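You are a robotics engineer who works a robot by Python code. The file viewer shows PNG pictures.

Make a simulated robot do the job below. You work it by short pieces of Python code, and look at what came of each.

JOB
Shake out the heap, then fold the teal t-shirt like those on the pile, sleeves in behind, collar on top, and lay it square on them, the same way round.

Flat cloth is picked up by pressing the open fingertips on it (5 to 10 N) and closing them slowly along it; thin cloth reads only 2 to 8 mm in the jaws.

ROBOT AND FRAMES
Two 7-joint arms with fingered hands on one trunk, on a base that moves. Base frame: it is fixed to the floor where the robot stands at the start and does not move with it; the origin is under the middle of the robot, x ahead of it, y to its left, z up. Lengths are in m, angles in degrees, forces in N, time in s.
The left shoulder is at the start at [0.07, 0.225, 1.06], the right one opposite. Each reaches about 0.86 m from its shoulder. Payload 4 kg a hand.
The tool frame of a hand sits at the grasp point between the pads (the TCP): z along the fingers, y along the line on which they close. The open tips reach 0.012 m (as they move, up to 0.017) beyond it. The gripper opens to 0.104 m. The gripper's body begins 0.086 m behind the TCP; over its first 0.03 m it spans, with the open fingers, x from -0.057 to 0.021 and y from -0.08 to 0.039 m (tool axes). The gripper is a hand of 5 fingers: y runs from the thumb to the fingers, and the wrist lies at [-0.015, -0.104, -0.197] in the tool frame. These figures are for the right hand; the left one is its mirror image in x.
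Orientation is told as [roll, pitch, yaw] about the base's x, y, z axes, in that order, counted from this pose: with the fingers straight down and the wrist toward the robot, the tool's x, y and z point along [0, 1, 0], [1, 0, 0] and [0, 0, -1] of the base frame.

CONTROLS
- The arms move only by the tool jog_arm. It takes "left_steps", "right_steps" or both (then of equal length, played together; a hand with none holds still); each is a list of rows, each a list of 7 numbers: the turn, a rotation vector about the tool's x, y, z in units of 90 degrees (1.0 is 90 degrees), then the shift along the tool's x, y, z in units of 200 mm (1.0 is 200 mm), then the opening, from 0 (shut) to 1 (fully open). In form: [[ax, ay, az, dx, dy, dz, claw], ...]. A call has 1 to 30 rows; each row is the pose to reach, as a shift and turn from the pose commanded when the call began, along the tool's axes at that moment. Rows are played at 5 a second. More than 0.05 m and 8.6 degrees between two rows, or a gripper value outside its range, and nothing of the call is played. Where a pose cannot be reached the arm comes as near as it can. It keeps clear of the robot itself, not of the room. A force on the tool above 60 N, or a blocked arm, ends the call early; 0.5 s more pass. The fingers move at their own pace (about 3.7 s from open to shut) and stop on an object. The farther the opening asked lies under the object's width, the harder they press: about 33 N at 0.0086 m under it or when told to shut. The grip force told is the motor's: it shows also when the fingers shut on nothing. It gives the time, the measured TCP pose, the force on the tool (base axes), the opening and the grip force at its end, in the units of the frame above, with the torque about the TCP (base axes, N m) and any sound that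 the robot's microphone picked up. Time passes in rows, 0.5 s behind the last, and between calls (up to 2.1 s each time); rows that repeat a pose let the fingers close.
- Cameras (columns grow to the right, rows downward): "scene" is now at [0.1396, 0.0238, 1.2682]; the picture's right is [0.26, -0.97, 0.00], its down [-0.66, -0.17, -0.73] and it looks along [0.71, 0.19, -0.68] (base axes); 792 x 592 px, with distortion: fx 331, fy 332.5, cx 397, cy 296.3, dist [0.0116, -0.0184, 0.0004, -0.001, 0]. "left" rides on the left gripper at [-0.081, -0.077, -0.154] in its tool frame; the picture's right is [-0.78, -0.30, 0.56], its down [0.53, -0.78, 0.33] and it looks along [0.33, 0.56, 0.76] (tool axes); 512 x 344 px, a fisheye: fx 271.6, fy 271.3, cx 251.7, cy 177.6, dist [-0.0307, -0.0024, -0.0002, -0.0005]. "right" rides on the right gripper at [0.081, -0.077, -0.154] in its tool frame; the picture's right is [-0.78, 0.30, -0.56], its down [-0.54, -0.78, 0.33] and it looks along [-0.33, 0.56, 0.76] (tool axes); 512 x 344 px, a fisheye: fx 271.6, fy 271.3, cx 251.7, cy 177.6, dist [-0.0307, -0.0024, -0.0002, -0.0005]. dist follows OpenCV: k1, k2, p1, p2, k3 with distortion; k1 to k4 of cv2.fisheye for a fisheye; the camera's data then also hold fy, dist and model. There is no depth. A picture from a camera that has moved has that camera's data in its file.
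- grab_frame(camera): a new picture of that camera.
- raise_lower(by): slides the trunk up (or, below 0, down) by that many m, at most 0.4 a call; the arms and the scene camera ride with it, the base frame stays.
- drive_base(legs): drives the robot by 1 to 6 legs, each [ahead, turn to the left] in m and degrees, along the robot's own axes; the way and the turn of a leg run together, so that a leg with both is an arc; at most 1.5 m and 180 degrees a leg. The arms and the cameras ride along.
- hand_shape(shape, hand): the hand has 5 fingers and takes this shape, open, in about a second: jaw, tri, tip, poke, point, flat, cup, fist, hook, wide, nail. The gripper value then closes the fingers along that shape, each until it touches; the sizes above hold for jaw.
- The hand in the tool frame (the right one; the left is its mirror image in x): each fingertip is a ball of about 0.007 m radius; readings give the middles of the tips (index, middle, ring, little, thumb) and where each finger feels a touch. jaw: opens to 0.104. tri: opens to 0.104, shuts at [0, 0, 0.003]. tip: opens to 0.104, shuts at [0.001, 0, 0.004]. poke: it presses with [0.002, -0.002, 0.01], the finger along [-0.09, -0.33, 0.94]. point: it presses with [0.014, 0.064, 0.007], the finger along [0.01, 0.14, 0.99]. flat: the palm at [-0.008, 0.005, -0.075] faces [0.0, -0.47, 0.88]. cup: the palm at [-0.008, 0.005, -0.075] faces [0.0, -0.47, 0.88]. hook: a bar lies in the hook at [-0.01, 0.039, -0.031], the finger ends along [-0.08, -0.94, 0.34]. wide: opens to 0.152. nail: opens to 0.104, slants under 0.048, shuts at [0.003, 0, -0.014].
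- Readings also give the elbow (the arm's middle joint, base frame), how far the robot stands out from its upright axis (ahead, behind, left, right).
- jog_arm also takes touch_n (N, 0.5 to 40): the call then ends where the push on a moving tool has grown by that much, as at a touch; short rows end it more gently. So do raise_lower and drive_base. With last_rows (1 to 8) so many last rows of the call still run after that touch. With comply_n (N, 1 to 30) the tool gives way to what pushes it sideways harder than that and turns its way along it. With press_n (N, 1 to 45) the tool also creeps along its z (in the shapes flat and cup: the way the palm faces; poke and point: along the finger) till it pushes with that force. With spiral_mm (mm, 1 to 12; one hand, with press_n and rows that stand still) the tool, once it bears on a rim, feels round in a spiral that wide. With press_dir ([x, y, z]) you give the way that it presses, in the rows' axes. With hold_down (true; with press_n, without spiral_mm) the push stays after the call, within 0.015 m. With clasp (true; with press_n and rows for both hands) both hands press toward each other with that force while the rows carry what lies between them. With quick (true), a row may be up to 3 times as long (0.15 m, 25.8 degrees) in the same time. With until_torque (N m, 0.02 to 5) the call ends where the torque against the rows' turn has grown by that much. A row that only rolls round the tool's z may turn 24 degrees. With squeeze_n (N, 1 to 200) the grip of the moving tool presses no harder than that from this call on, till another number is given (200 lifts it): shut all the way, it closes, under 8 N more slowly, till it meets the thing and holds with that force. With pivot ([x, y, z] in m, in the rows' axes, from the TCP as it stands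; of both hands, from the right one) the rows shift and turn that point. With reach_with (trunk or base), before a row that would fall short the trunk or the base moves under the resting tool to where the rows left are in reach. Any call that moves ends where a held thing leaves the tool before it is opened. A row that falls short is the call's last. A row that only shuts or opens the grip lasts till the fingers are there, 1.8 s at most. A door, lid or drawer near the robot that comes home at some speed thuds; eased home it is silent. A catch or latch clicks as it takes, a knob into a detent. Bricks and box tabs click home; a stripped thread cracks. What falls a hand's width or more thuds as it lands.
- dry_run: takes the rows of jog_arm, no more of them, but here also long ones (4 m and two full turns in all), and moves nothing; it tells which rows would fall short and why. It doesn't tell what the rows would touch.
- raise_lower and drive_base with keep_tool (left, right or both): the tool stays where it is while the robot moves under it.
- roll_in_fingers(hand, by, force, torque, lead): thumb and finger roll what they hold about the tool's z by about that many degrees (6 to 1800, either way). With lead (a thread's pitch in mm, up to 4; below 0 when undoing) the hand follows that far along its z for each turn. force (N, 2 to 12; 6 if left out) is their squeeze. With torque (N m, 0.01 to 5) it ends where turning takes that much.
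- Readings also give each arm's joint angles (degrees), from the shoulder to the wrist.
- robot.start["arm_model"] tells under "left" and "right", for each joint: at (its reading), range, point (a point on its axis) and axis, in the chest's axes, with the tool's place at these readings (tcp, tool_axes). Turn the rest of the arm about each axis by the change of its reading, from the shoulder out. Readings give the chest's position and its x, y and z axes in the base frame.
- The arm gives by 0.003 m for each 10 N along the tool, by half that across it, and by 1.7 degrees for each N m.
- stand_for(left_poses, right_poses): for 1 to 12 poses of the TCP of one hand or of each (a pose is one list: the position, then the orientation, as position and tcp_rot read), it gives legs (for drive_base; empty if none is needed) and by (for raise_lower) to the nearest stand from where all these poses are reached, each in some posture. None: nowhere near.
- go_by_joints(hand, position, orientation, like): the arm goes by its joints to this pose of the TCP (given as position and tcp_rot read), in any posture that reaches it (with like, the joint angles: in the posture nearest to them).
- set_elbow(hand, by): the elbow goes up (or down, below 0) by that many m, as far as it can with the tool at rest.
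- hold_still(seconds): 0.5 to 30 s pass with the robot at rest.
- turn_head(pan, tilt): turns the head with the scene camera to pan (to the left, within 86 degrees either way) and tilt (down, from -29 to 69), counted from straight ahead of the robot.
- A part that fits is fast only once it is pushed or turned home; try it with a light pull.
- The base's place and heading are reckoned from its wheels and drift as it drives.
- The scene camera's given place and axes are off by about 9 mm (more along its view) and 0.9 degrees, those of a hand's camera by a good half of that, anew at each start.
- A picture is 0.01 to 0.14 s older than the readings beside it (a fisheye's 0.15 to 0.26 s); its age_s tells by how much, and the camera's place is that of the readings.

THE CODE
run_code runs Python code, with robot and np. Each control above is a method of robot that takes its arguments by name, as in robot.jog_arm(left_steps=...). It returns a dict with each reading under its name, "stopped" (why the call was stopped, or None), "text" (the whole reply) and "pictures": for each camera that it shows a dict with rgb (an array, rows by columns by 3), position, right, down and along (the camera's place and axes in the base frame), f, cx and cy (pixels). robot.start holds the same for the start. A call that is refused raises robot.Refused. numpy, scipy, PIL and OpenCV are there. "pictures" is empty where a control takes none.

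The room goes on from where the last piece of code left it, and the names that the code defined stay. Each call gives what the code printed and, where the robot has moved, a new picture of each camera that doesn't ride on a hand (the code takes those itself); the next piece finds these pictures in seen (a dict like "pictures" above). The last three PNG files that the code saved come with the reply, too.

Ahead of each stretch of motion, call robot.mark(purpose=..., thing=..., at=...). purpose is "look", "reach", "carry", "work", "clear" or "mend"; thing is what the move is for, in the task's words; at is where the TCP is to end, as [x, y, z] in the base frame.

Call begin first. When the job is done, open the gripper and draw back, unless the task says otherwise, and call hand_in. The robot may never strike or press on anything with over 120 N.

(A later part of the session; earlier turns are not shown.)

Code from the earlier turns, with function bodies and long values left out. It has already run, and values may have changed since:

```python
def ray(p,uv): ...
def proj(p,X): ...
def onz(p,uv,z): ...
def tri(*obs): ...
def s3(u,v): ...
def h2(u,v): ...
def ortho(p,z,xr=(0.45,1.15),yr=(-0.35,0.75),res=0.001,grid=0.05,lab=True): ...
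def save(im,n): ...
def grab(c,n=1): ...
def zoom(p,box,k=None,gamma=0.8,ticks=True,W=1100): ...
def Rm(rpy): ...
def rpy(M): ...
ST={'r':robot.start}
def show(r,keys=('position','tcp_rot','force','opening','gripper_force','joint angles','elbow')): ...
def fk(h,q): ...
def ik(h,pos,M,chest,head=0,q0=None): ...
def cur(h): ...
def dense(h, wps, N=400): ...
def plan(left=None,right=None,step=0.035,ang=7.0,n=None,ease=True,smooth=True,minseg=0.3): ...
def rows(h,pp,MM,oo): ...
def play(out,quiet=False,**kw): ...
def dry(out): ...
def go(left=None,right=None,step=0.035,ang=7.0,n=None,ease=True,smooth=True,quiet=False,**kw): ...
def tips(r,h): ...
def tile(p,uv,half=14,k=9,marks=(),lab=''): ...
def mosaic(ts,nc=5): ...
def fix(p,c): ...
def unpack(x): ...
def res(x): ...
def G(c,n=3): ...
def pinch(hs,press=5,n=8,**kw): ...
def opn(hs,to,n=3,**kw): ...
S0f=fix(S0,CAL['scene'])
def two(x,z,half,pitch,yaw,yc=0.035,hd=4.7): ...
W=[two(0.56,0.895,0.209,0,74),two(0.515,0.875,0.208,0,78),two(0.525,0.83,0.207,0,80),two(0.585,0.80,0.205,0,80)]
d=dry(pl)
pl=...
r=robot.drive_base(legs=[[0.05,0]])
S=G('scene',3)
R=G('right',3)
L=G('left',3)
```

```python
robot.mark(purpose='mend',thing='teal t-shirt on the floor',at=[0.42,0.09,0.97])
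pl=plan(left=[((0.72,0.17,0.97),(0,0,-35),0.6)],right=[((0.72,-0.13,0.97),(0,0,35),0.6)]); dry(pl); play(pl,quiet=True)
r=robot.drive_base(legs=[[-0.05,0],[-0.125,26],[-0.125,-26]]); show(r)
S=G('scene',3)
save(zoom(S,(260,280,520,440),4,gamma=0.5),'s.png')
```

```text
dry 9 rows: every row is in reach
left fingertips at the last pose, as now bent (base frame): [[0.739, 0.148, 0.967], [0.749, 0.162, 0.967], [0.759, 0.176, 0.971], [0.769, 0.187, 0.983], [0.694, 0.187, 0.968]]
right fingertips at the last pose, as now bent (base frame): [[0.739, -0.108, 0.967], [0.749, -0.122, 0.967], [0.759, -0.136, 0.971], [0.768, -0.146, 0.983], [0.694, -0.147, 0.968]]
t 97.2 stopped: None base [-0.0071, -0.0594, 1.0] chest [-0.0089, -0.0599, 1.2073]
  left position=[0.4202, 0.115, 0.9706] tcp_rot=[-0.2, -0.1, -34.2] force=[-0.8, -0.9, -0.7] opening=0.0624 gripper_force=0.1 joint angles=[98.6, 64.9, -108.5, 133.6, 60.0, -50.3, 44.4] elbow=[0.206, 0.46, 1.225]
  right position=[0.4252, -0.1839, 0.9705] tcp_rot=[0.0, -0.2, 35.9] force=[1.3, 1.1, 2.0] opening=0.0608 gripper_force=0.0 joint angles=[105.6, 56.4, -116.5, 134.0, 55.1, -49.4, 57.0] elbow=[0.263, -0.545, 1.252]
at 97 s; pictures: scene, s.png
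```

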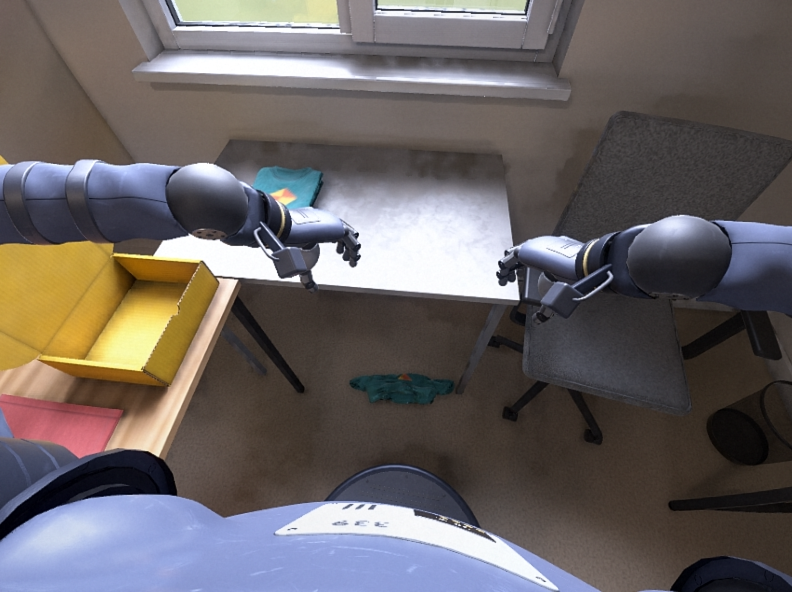

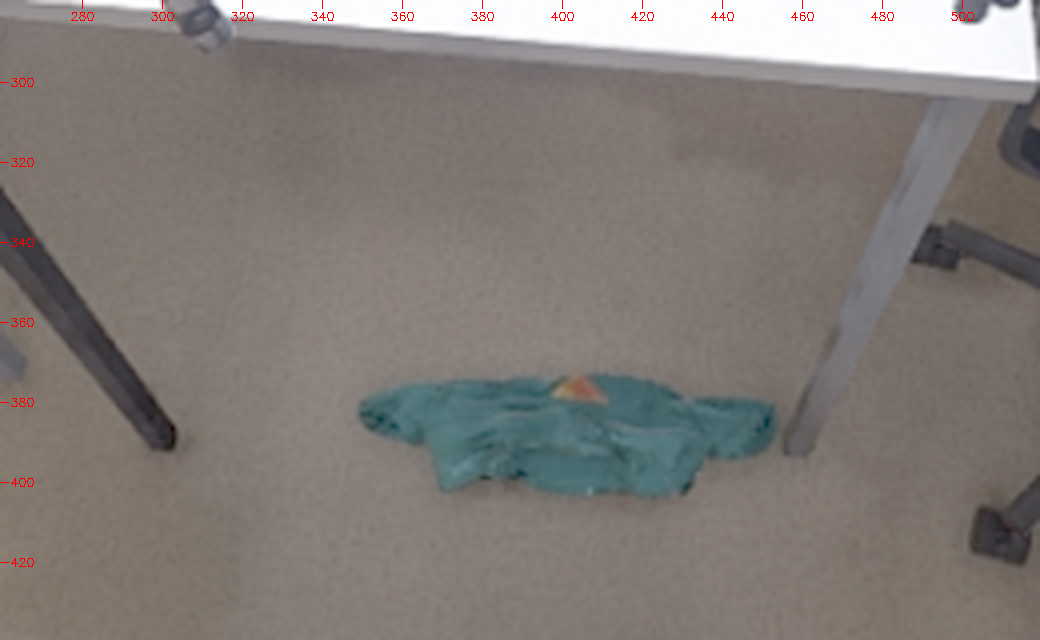

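```python
for uv in [(349,382),(453,386),(404,376),(370,402),(432,402)]: print('shirt',onz(S,uv,0.02).round(3))
robot.mark(purpose='mend',thing='teal t-shirt on the floor',at=[0.39,0.05,0.53])
pl=plan(left=[((0.39,0.05,0.53),(0,0,-20),0.6)],right=[((0.39,-0.17,0.53),(0,0,20),0.6)]); d=dry(pl)
if 'every row' in d['text']: r=play(pl); print(r['stands out'])
```

```text
shirt [0.546 0.245 0.02 ]
shirt [ 0.611 -0.192  0.02 ]
shirt [0.615 0.019 0.02 ]
shirt [0.481 0.137 0.02 ]
shirt [ 0.528 -0.113  0.02 ]
dry 16 rows: every row is in reach
left fingertips at the last pose, as now bent (base frame): [[0.423, 0.032, 0.526], [0.429, 0.048, 0.526], [0.435, 0.064, 0.53], [0.442, 0.077, 0.542], [0.353, 0.064, 0.527]]
right fingertips at the last pose, as now bent (base frame): [[0.424, -0.152, 0.526], [0.429, -0.168, 0.526], [0.436, -0.183, 0.53], [0.443, -0.197, 0.542], [0.353, -0.184, 0.527]]
t 100.8 stopped: None base [-0.0072, -0.0594, 1.0] chest [-0.0093, -0.0602, 1.2078]
  left position=[0.3894, 0.0496, 0.5298] tcp_rot=[0.2, -0.1, -20.2] force=[-0.1, 1.3, 1.1] opening=0.0624 gripper_force=0.0 joint angles=[34.7, 26.2, -104.5, 71.9, -16.6, -35.4, 97.6] elbow=[0.223, 0.298, 0.955]
  right position=[0.3893, -0.1703, 0.5302] tcp_rot=[-0.1, 0.0, 20.1] force=[1.6, 0.7, 1.5] opening=0.0608 gripper_force=0.2 joint angles=[38.3, 27.0, -111.7, 73.5, -17.4, -37.8, 106.4] elbow=[0.249, -0.413, 0.966]
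[0.47, 0.27, 0.43, 0.44]
at 101 s; pictures: scene
```

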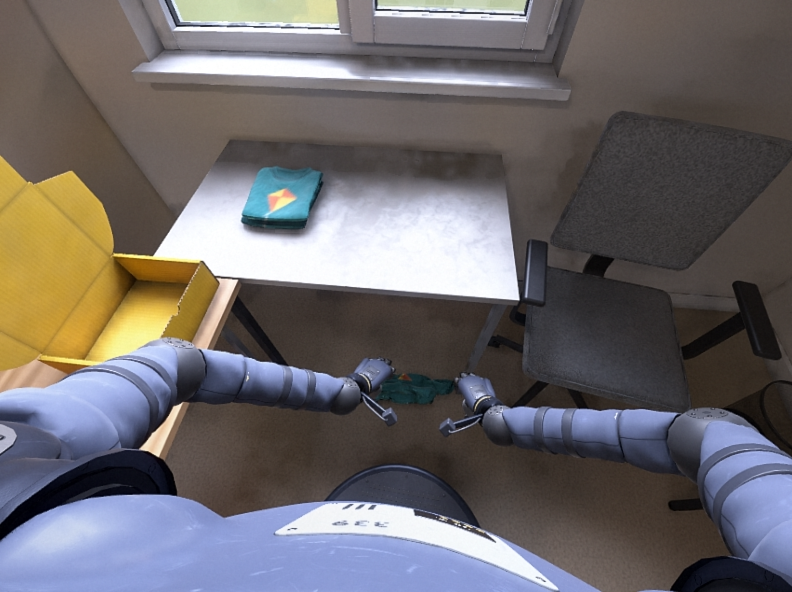

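```python
r=robot.set_elbow(hand='left',by=-0.08); show(r); print(r['stands out'])
if r['stands out'][2]<0.39:
    r=robot.raise_lower(by=-0.38); show(r); print(r['stands out'])
    S=G('scene',3);R=G('right',3);L=G('left',3)
    save(zoom(S,(220,170,600,400),3,gamma=0.5),'s.png');save(zoom(R,(0,0,512,344),2,gamma=0.6),'r.png');save(zoom(L,(0,0,512,344),2,gamma=0.6),'l.png')
```

```text
t 103.2 stopped: None base [-0.0072, -0.0594, 1.0] chest [-0.0091, -0.0598, 1.2071]
  left position=[0.3902, 0.0504, 0.5301] tcp_rot=[0.2, 0.0, -20.2] force=[-0.3, 0.1, -0.3] opening=0.0624 gripper_force=0.0 joint angles=[-5.0, 7.5, -24.9, 72.2, 2.3, -27.7, 3.9] elbow=[0.045, 0.201, 0.879]
  right position=[0.3896, -0.1704, 0.5302] tcp_rot=[-0.2, 0.0, 20.1] force=[1.8, -0.2, 1.1] opening=0.0608 gripper_force=0.1 joint angles=[38.4, 27.1, -111.8, 73.7, -17.3, -37.9, 106.2] elbow=[0.25, -0.414, 0.966]
[0.47, 0.27, 0.33, 0.44]
t 108.3 stopped: None base [-0.0071, -0.0594, 1.0] chest [-0.0094, -0.0602, 0.8274]
  left position=[0.39, 0.0503, 0.1506] tcp_rot=[0.2, 0.0, -20.3] force=[-0.4, -2.2, 1.4] opening=0.0624 gripper_force=0.0 joint angles=[-5.0, 7.4, -24.8, 72.2, 2.3, -27.7, 3.8] elbow=[0.045, 0.2, 0.499]
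  right position=[0.39, -0.1709, 0.1508] tcp_rot=[-0.1, 0.0, 20.1] force=[1.9, 2.9, 0.5] opening=0.0608 gripper_force=0.1 joint angles=[38.5, 27.2, -111.8, 73.7, -17.3, -37.9, 106.3] elbow=[0.25, -0.414, 0.586]
[0.47, 0.27, 0.33, 0.44]
at 108 s; pictures: scene, s.png, r.png, l.png
```

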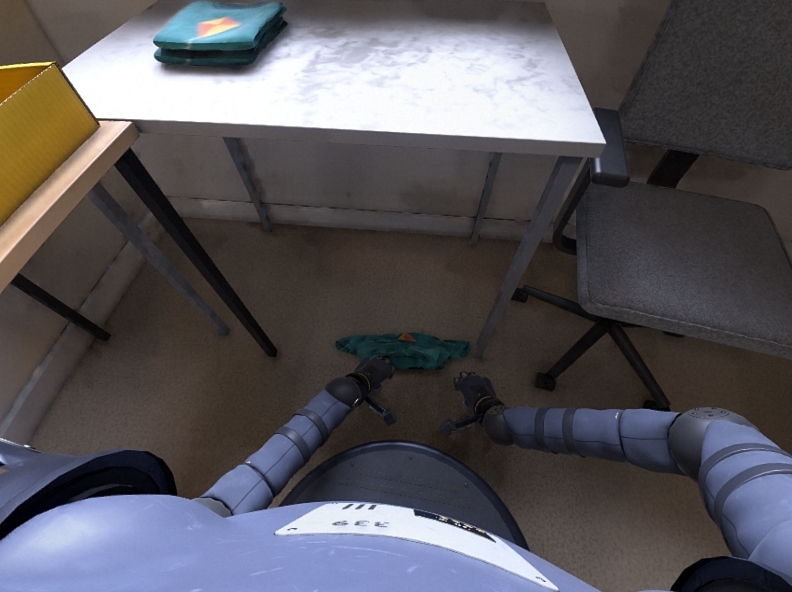

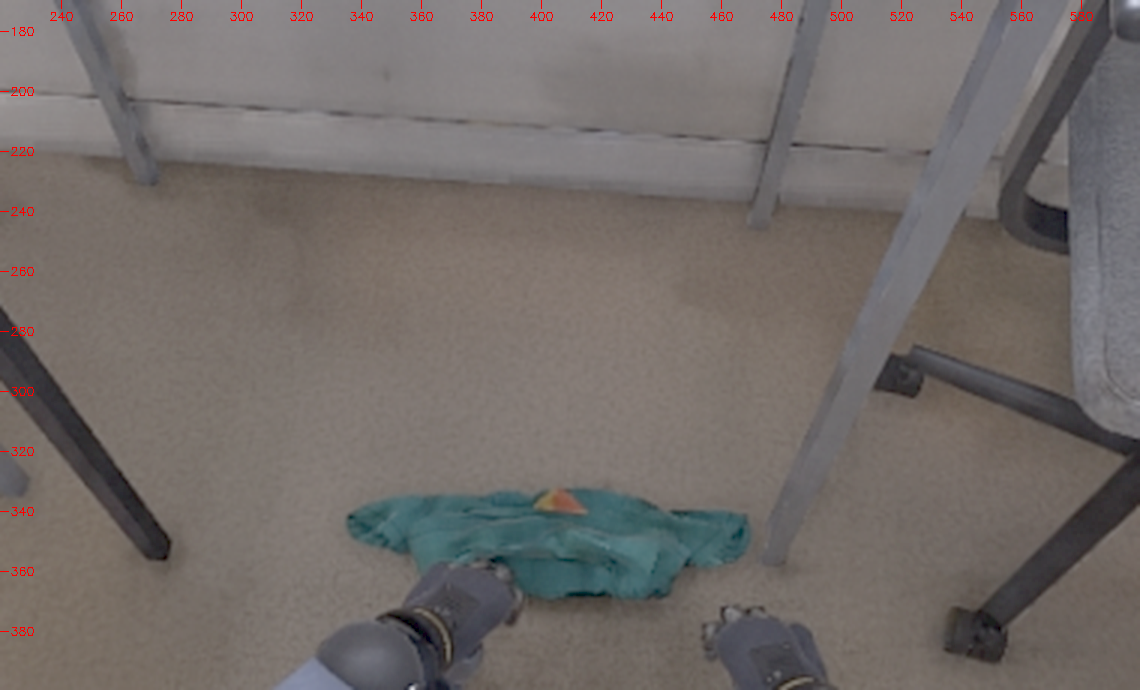

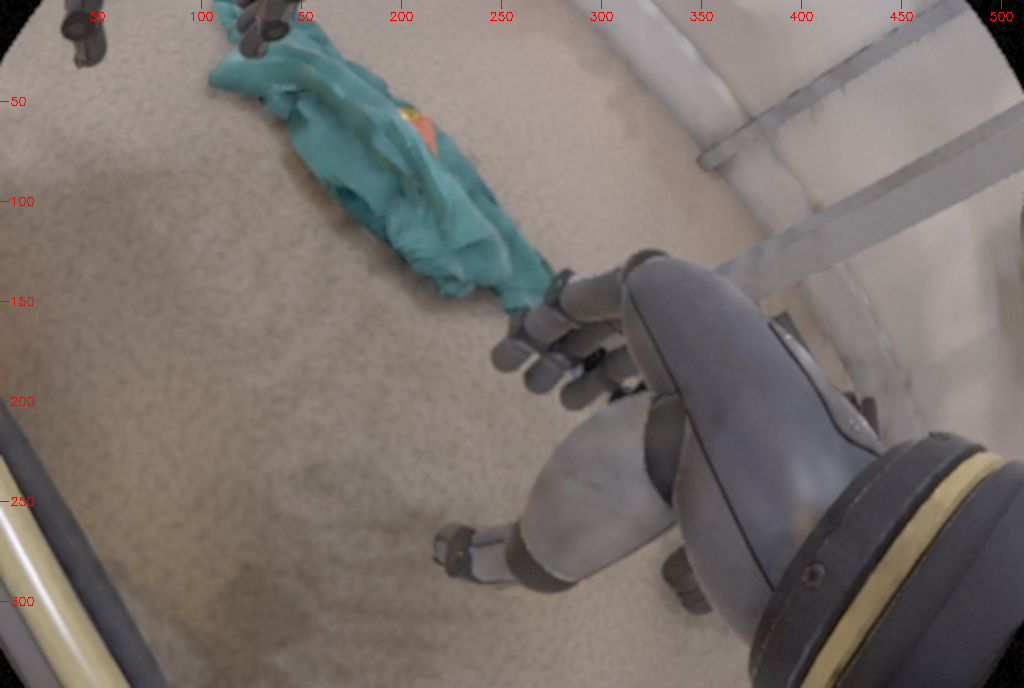

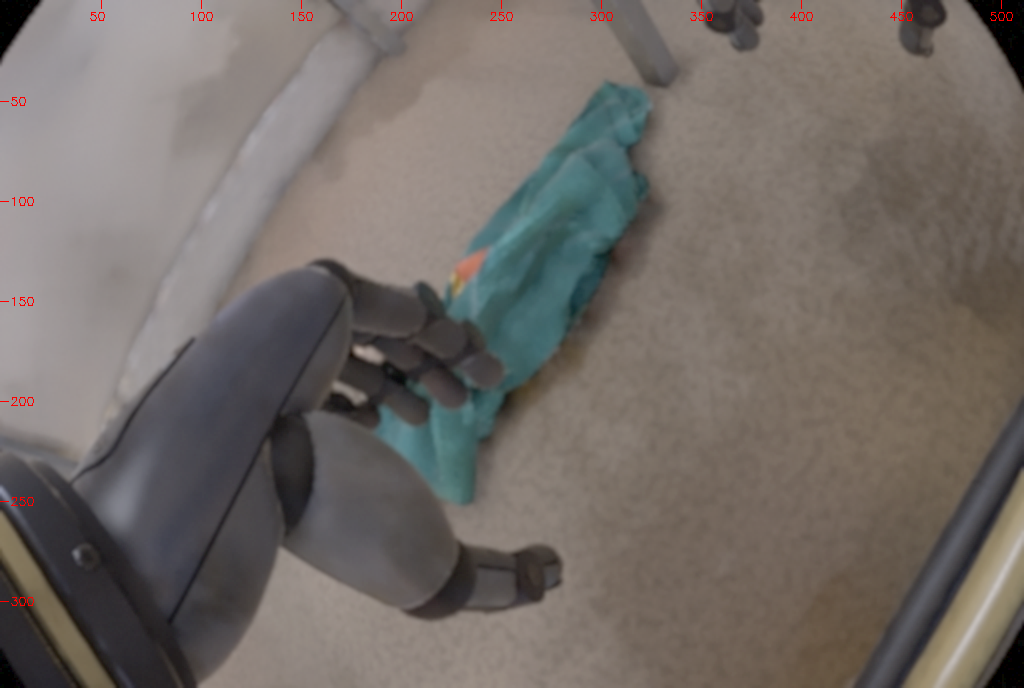

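```python
r=robot.raise_lower(by=-0.17,keep_tool='both'); show(r); print(r['stands out'])
S=G('scene',8);R=G('right',10);L=G('left',10)
save(zoom(R,(90,0,290,170),6,gamma=0.5),'r.png');save(zoom(L,(170,30,350,270),4,gamma=0.5),'l.png');save(zoom(S,(310,290,500,380),6,gamma=0.45),'s.png')
```

```text
t 111.4 stopped: None base [-0.0072, -0.0594, 1.0] chest [-0.0095, -0.0602, 0.6578]
  left position=[0.3897, 0.0499, 0.1512] tcp_rot=[0.2, 0.0, -20.3] force=[-1.0, -0.1, -1.1] opening=0.0624 gripper_force=0.0 joint angles=[-10.6, 11.9, -23.0, 110.6, 3.5, -59.2, 4.8] elbow=[0.013, 0.226, 0.336]
  right position=[0.3897, -0.1704, 0.1512] tcp_rot=[-0.1, 0.0, 20.0] force=[1.0, 1.9, 0.7] opening=0.0608 gripper_force=0.0 joint angles=[56.3, 41.8, -114.1, 112.0, 0.6, -55.6, 92.5] elbow=[0.279, -0.486, 0.508]
[0.47, 0.27, 0.35, 0.5]
at 111 s; pictures: scene, r.png, l.png, s.png
```

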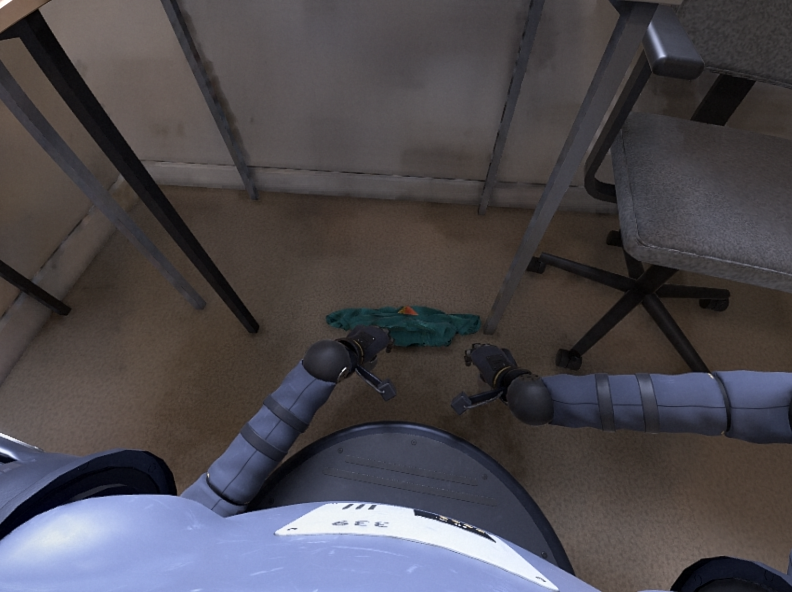

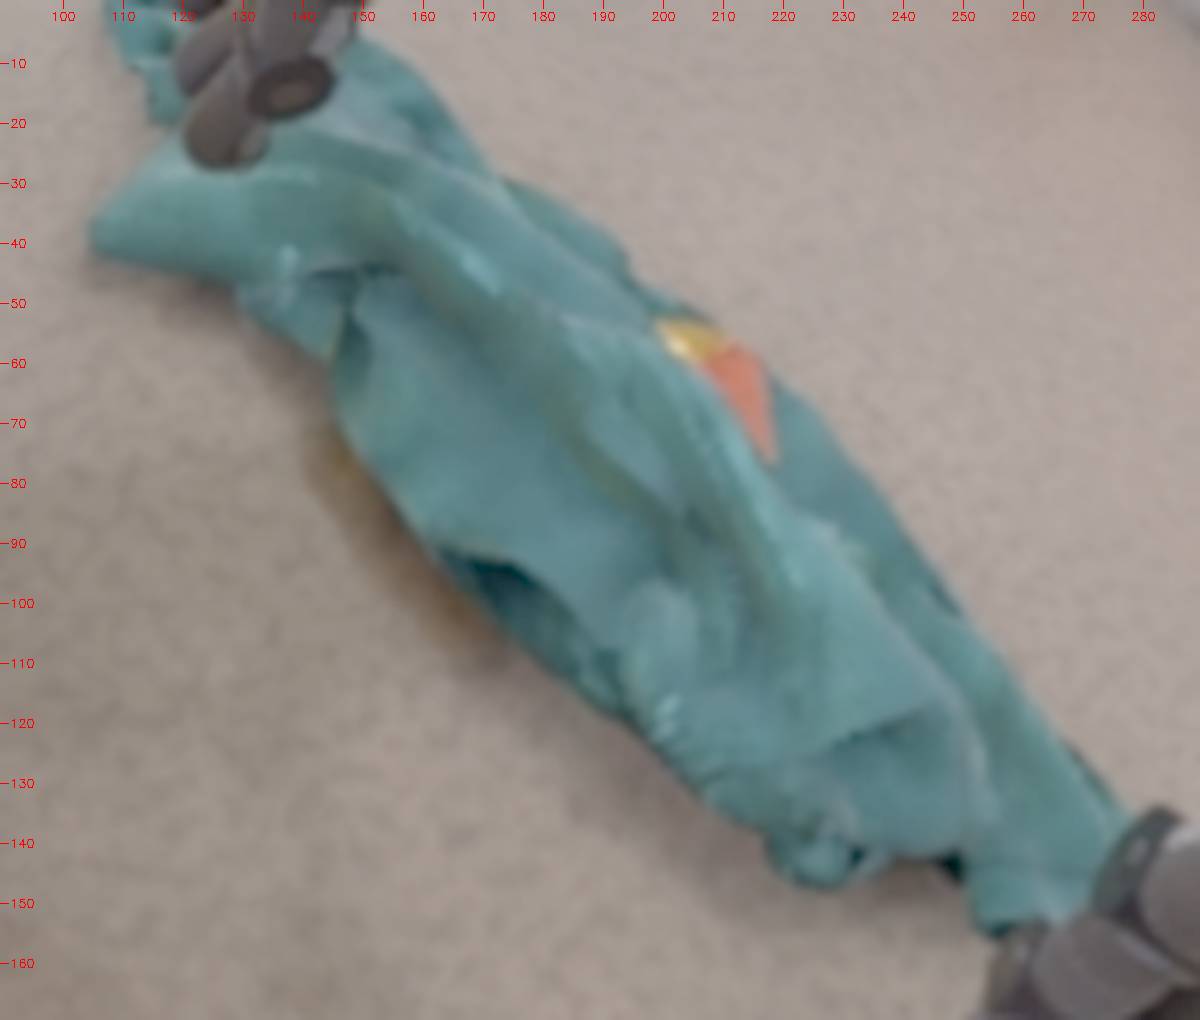

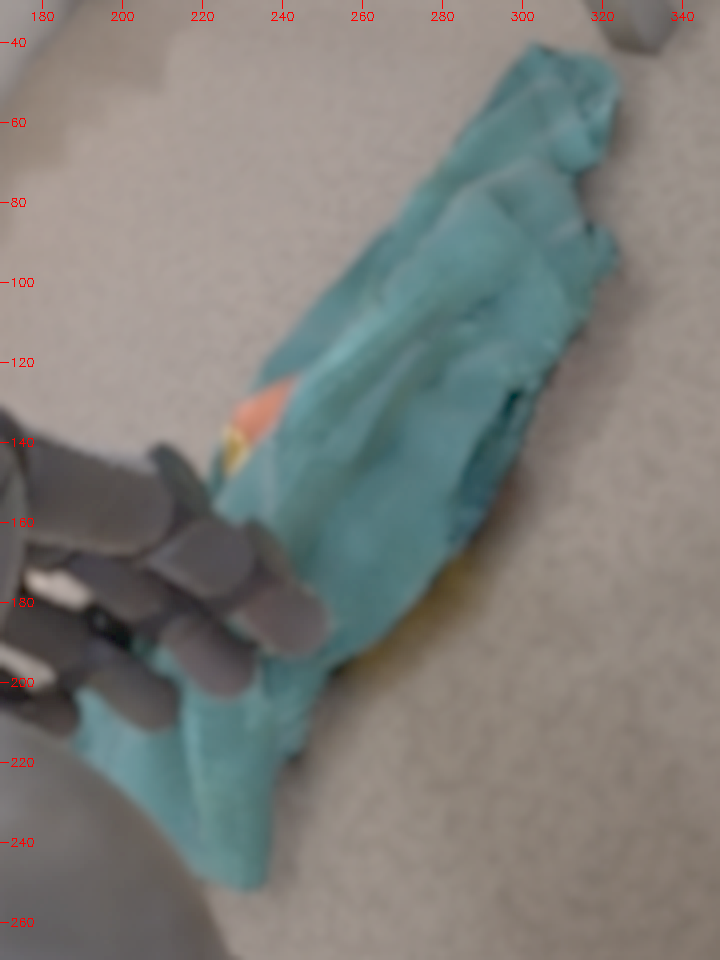

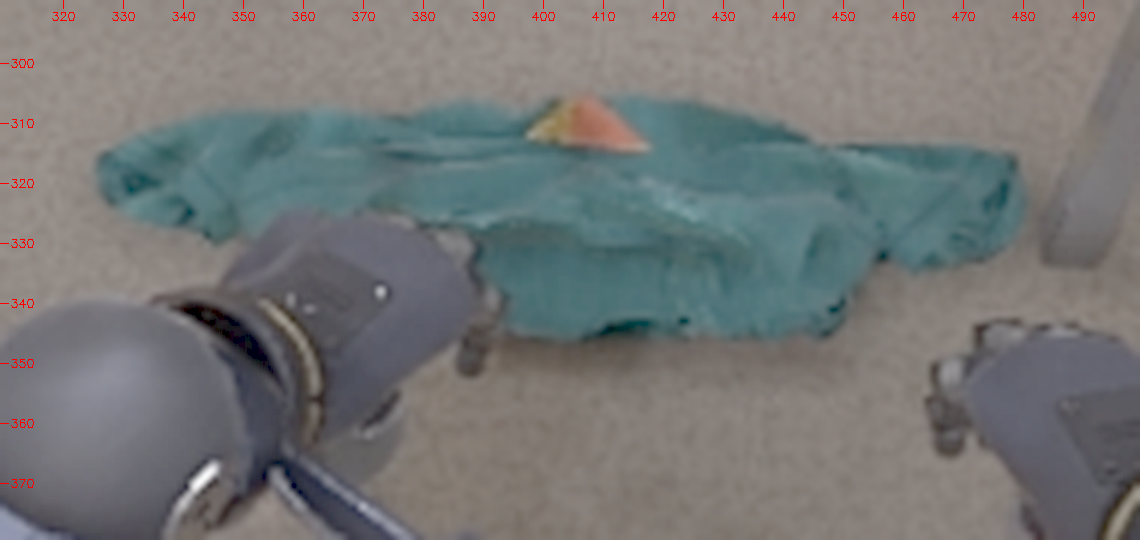

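```python
print('left',tri((R,(105,39)),(L,(233,251))))
print('right',tri((R,(226,146)),(L,(324,94)),(S,(447,345))))
print('right notch',tri((R,(249,143)),(L,(313,75))))
print('mid gap',tri((R,(170,93)),(L,(288,143))))
print('kite',tri((R,(219,77)),(L,(245,123))))
robot.mark(purpose='mend',thing='hem corners of the teal t-shirt on the floor',at=[0.46,0.14,0.10])
pl=plan(left=[((0.455,0.16,0.10),(0,0,-15),0.5)],right=[((0.49,-0.125,0.10),(0,0,22),0.5)]); d=dry(pl)
if 'every row' in d['text']:
    r=play(pl); print(r['stands out'])
    S=G('scene',8);R=G('right',10);L=G('left',10)
    save(zoom(R,(20,20,320,270),4,gamma=0.5),'r.png');save(zoom(L,(190,20,490,270),4,gamma=0.5),'l.png')
```

```text
left (array([0.4854, 0.1393, 0.0059]), array([0.0001, 0.0001]))
right (array([ 0.528 , -0.1109,  0.0153]), array([0.0041, 0.0021, 0.0024]))
right notch (array([ 0.5656, -0.1304,  0.0178]), array([0.0022, 0.0022]))
mid gap (array([ 0.4847, -0.0202,  0.0568]), array([0.0026, 0.0026]))
kite (array([ 0.6255, -0.0102,  0.0049]), array([0.0014, 0.0014]))
dry 5 rows: every row is in reach
left fingertips at the last pose, as now bent (base frame): [[0.489, 0.145, 0.095], [0.494, 0.162, 0.095], [0.499, 0.178, 0.099], [0.504, 0.192, 0.111], [0.417, 0.17, 0.096]]
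right fingertips at the last pose, as now bent (base frame): [[0.523, -0.105, 0.095], [0.529, -0.121, 0.095], [0.537, -0.136, 0.099], [0.544, -0.149, 0.111], [0.454, -0.14, 0.096]]
t 112.9 stopped: None base [-0.0072, -0.0594, 1.0] chest [-0.0094, -0.0601, 0.6579]
  left position=[0.4547, 0.161, 0.0986] tcp_rot=[-0.2, 0.2, -15.0] force=[-0.6, -1.3, 0.1] opening=0.0522 gripper_force=0.1 joint angles=[-2.3, 20.2, -16.1, 92.2, 19.1, -47.5, -0.3] elbow=[0.06, 0.275, 0.346]
  right position=[0.4896, -0.1245, 0.0987] tcp_rot=[0.0, 0.1, 22.0] force=[0.7, 3.2, -0.2] opening=0.0516 gripper_force=0.0 joint angles=[57.6, 26.3, -112.7, 83.8, 10.4, -40.2, 87.6] elbow=[0.32, -0.408, 0.489]
[0.57, 0.27, 0.4, 0.43]
at 113 s; pictures: scene, r.png, l.png
```

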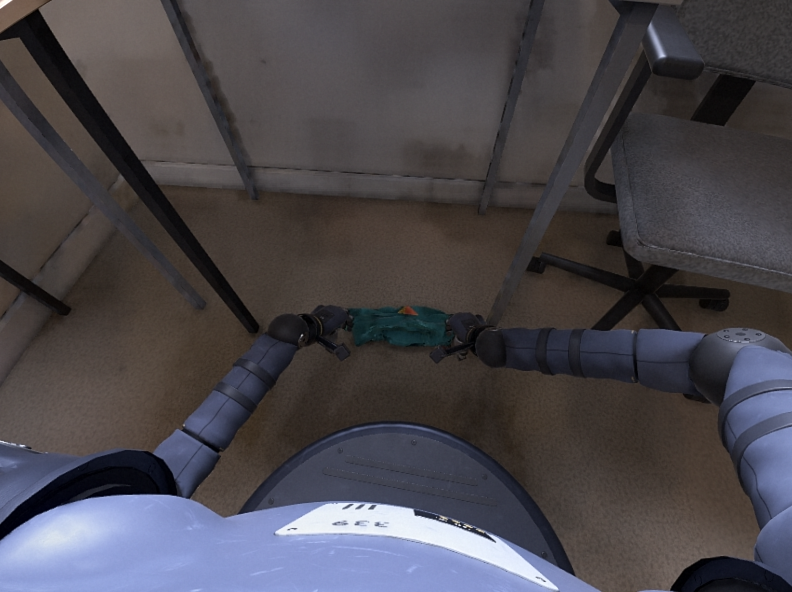

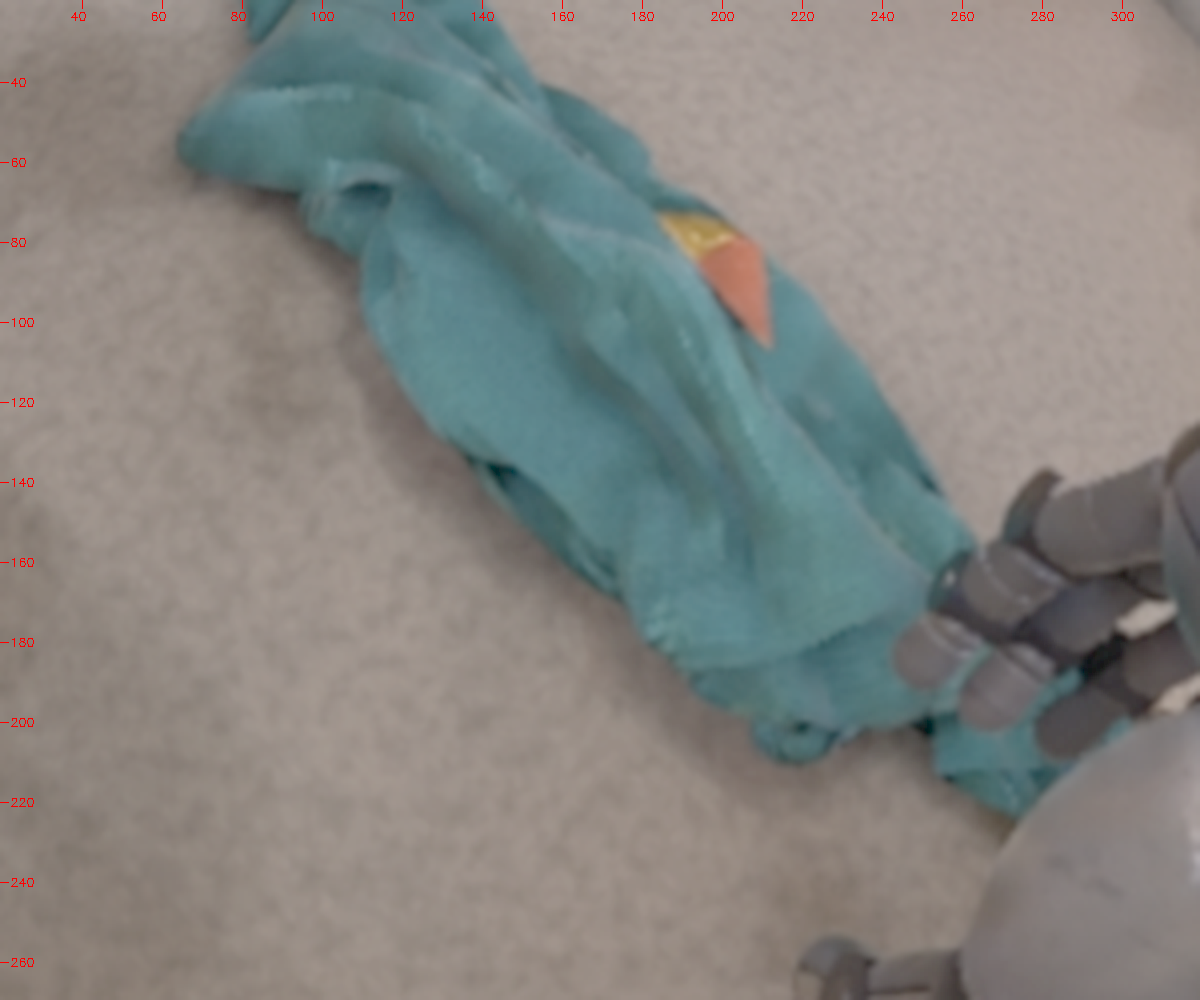

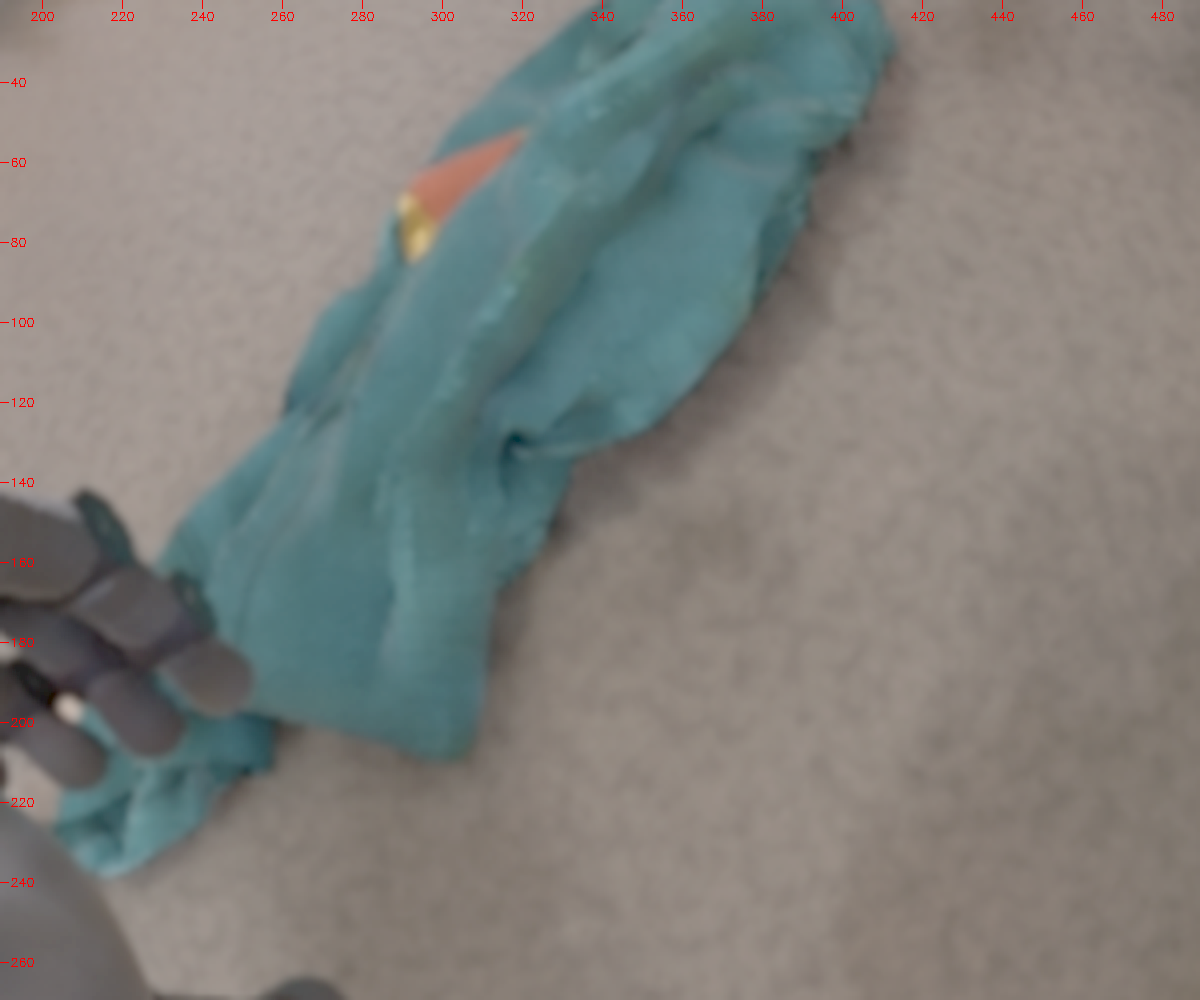

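```python
print('left',tri((R,(65,57)),(L,(302,209))),'right',tri((R,(215,209)),(L,(413,30))))
robot.mark(purpose='mend',thing='hem corners of the teal t-shirt on the floor',at=[0.493,0.13,0.015])
go(left=[((0.49,0.133,0.06),(0,0,-18),0.44),((0.493,0.13,0.035),(0,0,-20),0.43)],right=[((0.523,-0.102,0.07),(0,0,28),0.44),((0.527,-0.098,0.04),(0,0,30),0.43)],quiet=True)
r=go(left=[((0.493,0.13,0.008),None,0.43)],right=[((0.527,-0.098,0.010),None,0.43)],step=0.006,ease=False,touch_n=6)
r=robot.jog_arm(left_steps=[[0,0,0,0,0,0,0.43]]*3,right_steps=[[0,0,0,0,0,0,0.43]]*3,press_n=6); show(r)
R=G('right',4);L=G('left',4)
save(zoom(R,(100,80,360,310),3,gamma=0.5),'r.png');save(zoom(L,(150,80,410,310),3,gamma=0.5),'l.png')
```

```text
left (array([0.4843, 0.1384, 0.0045]), array([0.0017, 0.0017])) right (array([ 0.5248, -0.1123,  0.0152]), array([0.0005, 0.0005]))
t 116.0 stopped: stopped in row 6 (right hand): the force on the tool changed by as much as was asked; the commanded pose now lies on the row's line, as far along as the tool got base [-0.0071, -0.0594, 1.0] chest [-0.0098, -0.0602, 0.6572]
  left position=[0.4937, 0.1302, 0.019] tcp_rot=[0.1, -0.4, -19.6] force=[0.2, -0.9, 1.4] opening=0.0436 gripper_force=0.0 joint angles=[9.0, 14.6, -23.5, 65.7, 24.0, -32.2, -9.4] elbow=[0.123, 0.243, 0.343]
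  right position=[0.5278, -0.0966, 0.0226] tcp_rot=[0.1, -0.4, 30.1] force=[2.1, 0.3, 4.2] opening=0.0436 gripper_force=0.1 joint angles=[51.6, 12.1, -114.8, 52.5, 11.4, -18.9, 82.2] elbow=[0.317, -0.33, 0.448]
t 117.2 stopped: None base [-0.0072, -0.0594, 1.0] chest [-0.01, -0.0603, 0.6573]
  left position=[0.494, 0.13, 0.0176] tcp_rot=[0.2, -0.6, -19.6] force=[-1.3, -1.1, 5.5] opening=0.0448 gripper_force=0.0 joint angles=[9.1, 14.5, -23.6, 65.2, 24.2, -31.5, -9.6] elbow=[0.123, 0.242, 0.343]
  right position=[0.5279, -0.0966, 0.0219] tcp_rot=[0.0, -0.5, 30.1] force=[1.8, 0.1, 5.0] opening=0.045 gripper_force=0.0 joint angles=[51.3, 12.0, -114.7, 52.1, 11.2, -18.7, 82.2] elbow=[0.316, -0.329, 0.447]
at 117 s; pictures: scene, r.png, l.png
```

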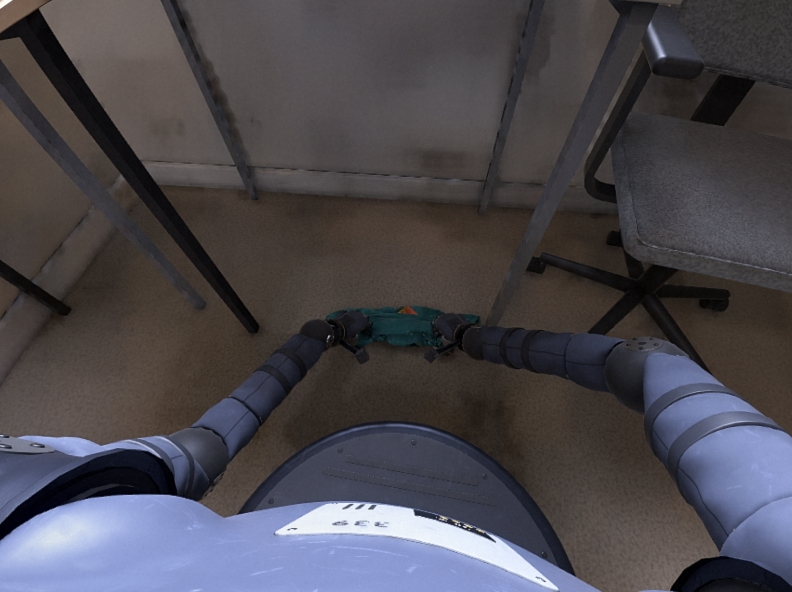

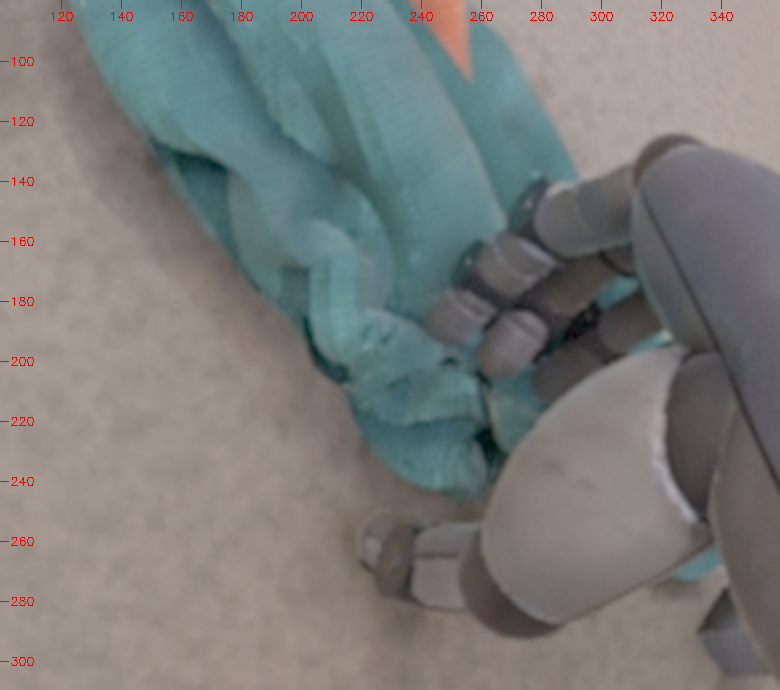

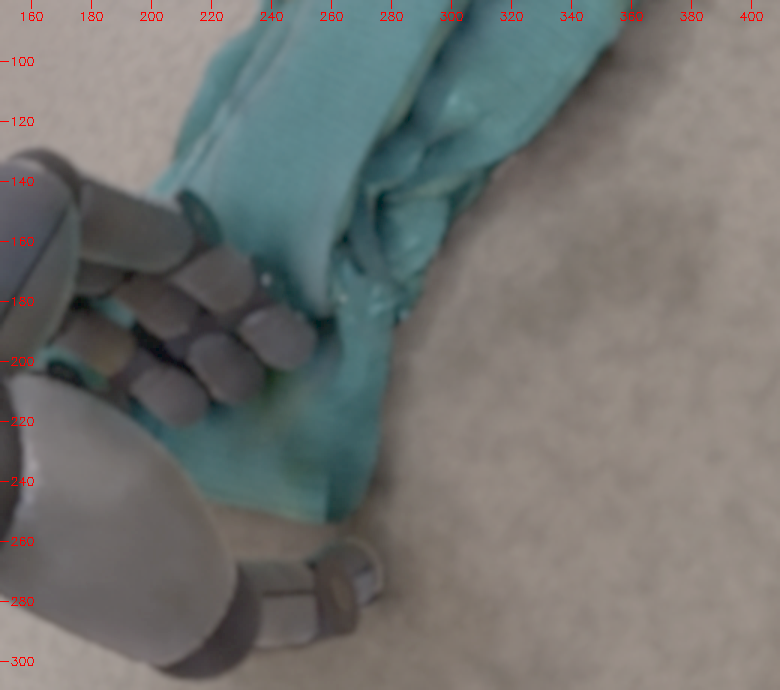

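```python
r=pinch(['left','right'],5,n=7)
if min(r['left_opening'],r['right_opening'])>0.0025:
    robot.mark(purpose='mend',thing='teal t-shirt: lift it off the floor',at=[0.42,0.075,0.20])
    pl=plan(left=[((0.485,0.125,0.07),(0,0,-20),0),((0.42,0.075,0.20),(0,0,-20),0)],right=[((0.51,-0.105,0.07),(0,0,28),0),((0.42,-0.165,0.20),(0,0,22),0)],step=0.025)
    d=dry(pl); r=play(pl); print(r['stands out'])
    S=G('scene',4);R=G('right',4);L=G('left',4)
    save(zoom(R,(0,0,360,344),2,gamma=0.5),'r.png');save(zoom(L,(150,0,512,344),2,gamma=0.5),'l.png');save(zoom(S,(290,290,540,430),4,gamma=0.45),'s.png')
```

```text
t 121.5 stopped: None base [-0.0072, -0.0594, 1.0] chest [-0.01, -0.0603, 0.6572]
  left position=[0.4942, 0.1287, 0.0146] tcp_rot=[0.0, -0.5, -19.6] force=[-0.3, 0.0, 5.2] opening=0.0102 gripper_force=33.2 joint angles=[9.4, 14.3, -23.9, 64.2, 24.5, -31.1, -9.9] elbow=[0.125, 0.241, 0.343]
  right position=[0.5279, -0.0966, 0.0173] tcp_rot=[0.1, -0.3, 30.0] force=[0.9, 1.7, 4.6] opening=0.0096 gripper_force=33.3 joint angles=[50.8, 11.3, -114.7, 50.4, 11.5, -17.9, 82.0] elbow=[0.314, -0.325, 0.444]
dry 12 rows: every row is in reach
left fingertips at the last pose, as now bent (base frame): [[0.431, 0.07, 0.194], [0.434, 0.082, 0.194], [0.437, 0.099, 0.197], [0.444, 0.113, 0.209], [0.419, 0.077, 0.198]]
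right fingertips at the last pose, as now bent (base frame): [[0.432, -0.156, 0.195], [0.435, -0.171, 0.196], [0.438, -0.188, 0.199], [0.446, -0.202, 0.211], [0.417, -0.164, 0.2]]
t 124.7 stopped: None base [-0.0071, -0.0594, 1.0] chest [-0.0093, -0.0602, 0.6578]
  left position=[0.4189, 0.0755, 0.1971] tcp_rot=[-0.1, 0.2, -20.1] force=[0.8, -1.3, -0.7] opening=0.0022 gripper_force=33.0 joint angles=[-4.2, 16.7, -21.6, 114.6, 10.7, -67.3, 6.0] elbow=[0.05, 0.254, 0.339]
  right position=[0.4202, -0.1659, 0.1984] tcp_rot=[-0.1, 0.3, 22.2] force=[1.8, 0.5, -0.7] opening=0.0076 gripper_force=32.8 joint angles=[65.3, 42.8, -114.1, 115.0, 10.9, -54.1, 86.4] elbow=[0.297, -0.4901, 0.544]
[0.48, 0.27, 0.38, 0.51]
at 125 s; pictures: scene, r.png, l.png, s.png
```

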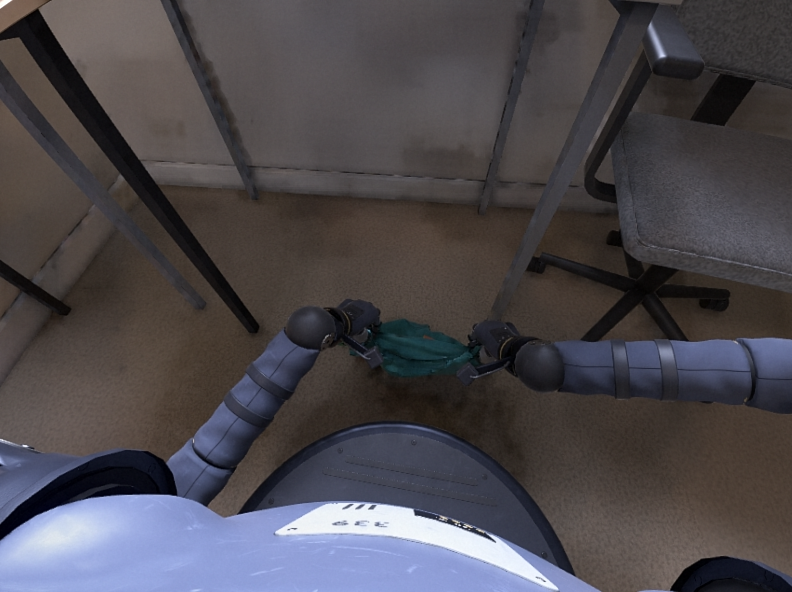

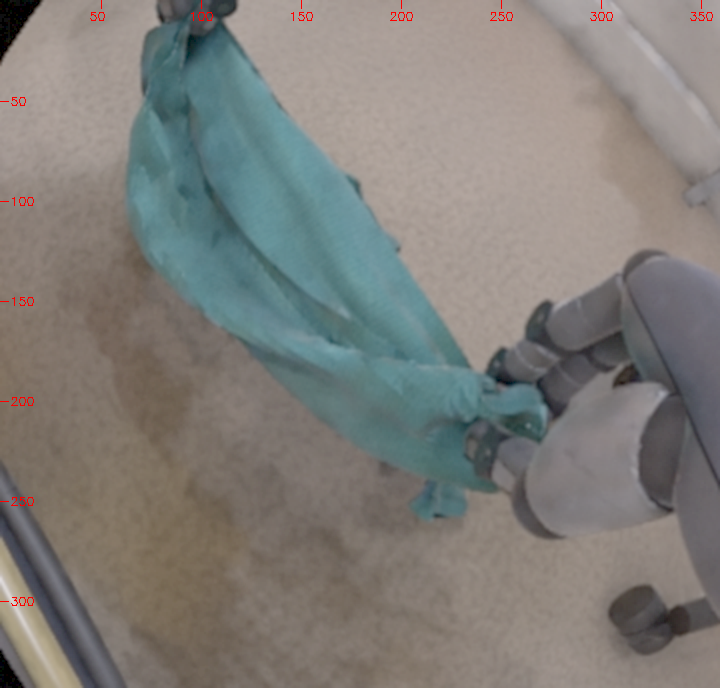

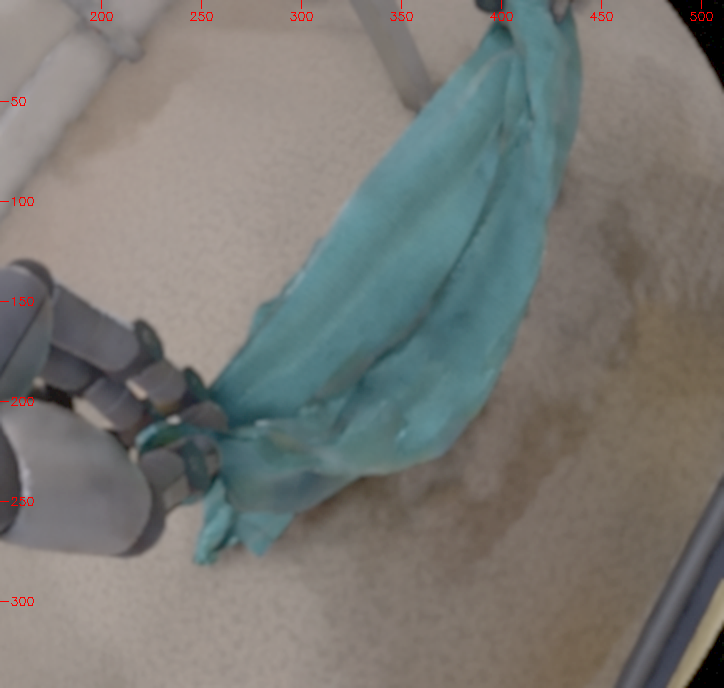

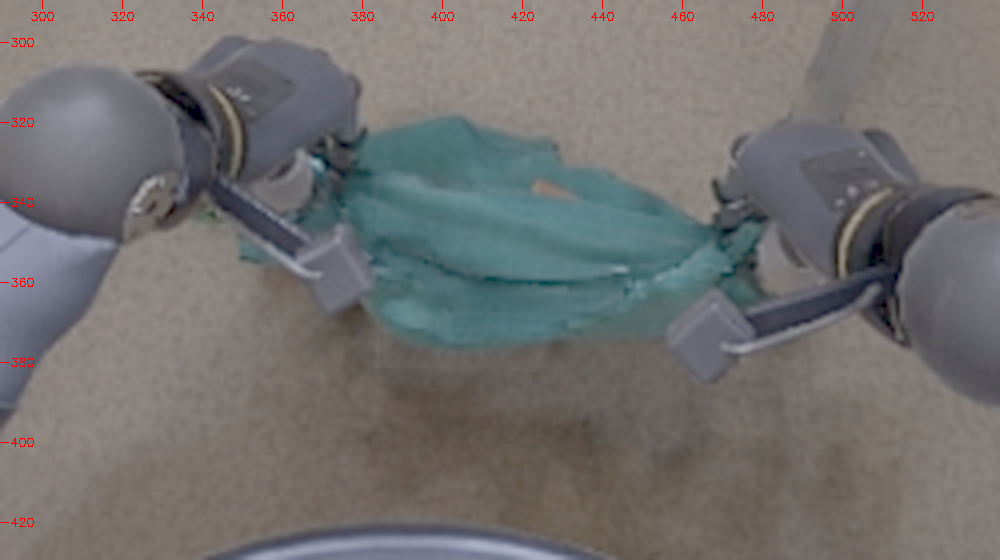

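```python
robot.mark(purpose='mend',thing='teal t-shirt: bring it back up to the table',at=[0.42,0.075,0.75])
r=robot.raise_lower(by=0.28); ST['r']=r; print(r['stopped'])
if not r['stopped']:
    r=robot.raise_lower(by=0.27); show(r)
pl=plan(left=[((0.44,0.075,0.95),(0,0,-25),0),((0.50,0.075,1.17),(0,-20,-30),0)],right=[((0.44,-0.18,0.95),(0,0,25),0),((0.50,-0.19,1.17),(0,-20,30),0)],step=0.035)
d=dry(pl)
```

```text
None
t 133.3 stopped: None base [-0.0071, -0.0594, 1.0] chest [-0.0091, -0.0603, 1.2074]
  left position=[0.4192, 0.0761, 0.7462] tcp_rot=[-0.1, 0.3, -20.2] force=[-0.9, -0.3, -1.3] opening=0.0022 gripper_force=33.2 joint angles=[-4.3, 16.6, -21.3, 114.5, 10.8, -67.3, 5.6] elbow=[0.049, 0.253, 0.889]
  right position=[0.4197, -0.1657, 0.7477] tcp_rot=[0.0, 0.4, 22.3] force=[1.9, 0.3, -0.8] opening=0.0076 gripper_force=32.9 joint angles=[65.3, 42.8, -114.2, 115.1, 11.0, -54.1, 86.5] elbow=[0.297, -0.49, 1.094]
dry 16 rows: every row is in reach
left fingertips at the last pose, as now bent (base frame): [[0.508, 0.061, 1.17], [0.512, 0.08, 1.171], [0.517, 0.096, 1.172], [0.522, 0.109, 1.184], [0.5, 0.072, 1.172]]
right fingertips at the last pose, as now bent (base frame): [[0.509, -0.177, 1.173], [0.515, -0.193, 1.172], [0.518, -0.211, 1.173], [0.523, -0.225, 1.186], [0.496, -0.188, 1.171]]
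at 134 s; pictures: scene
```

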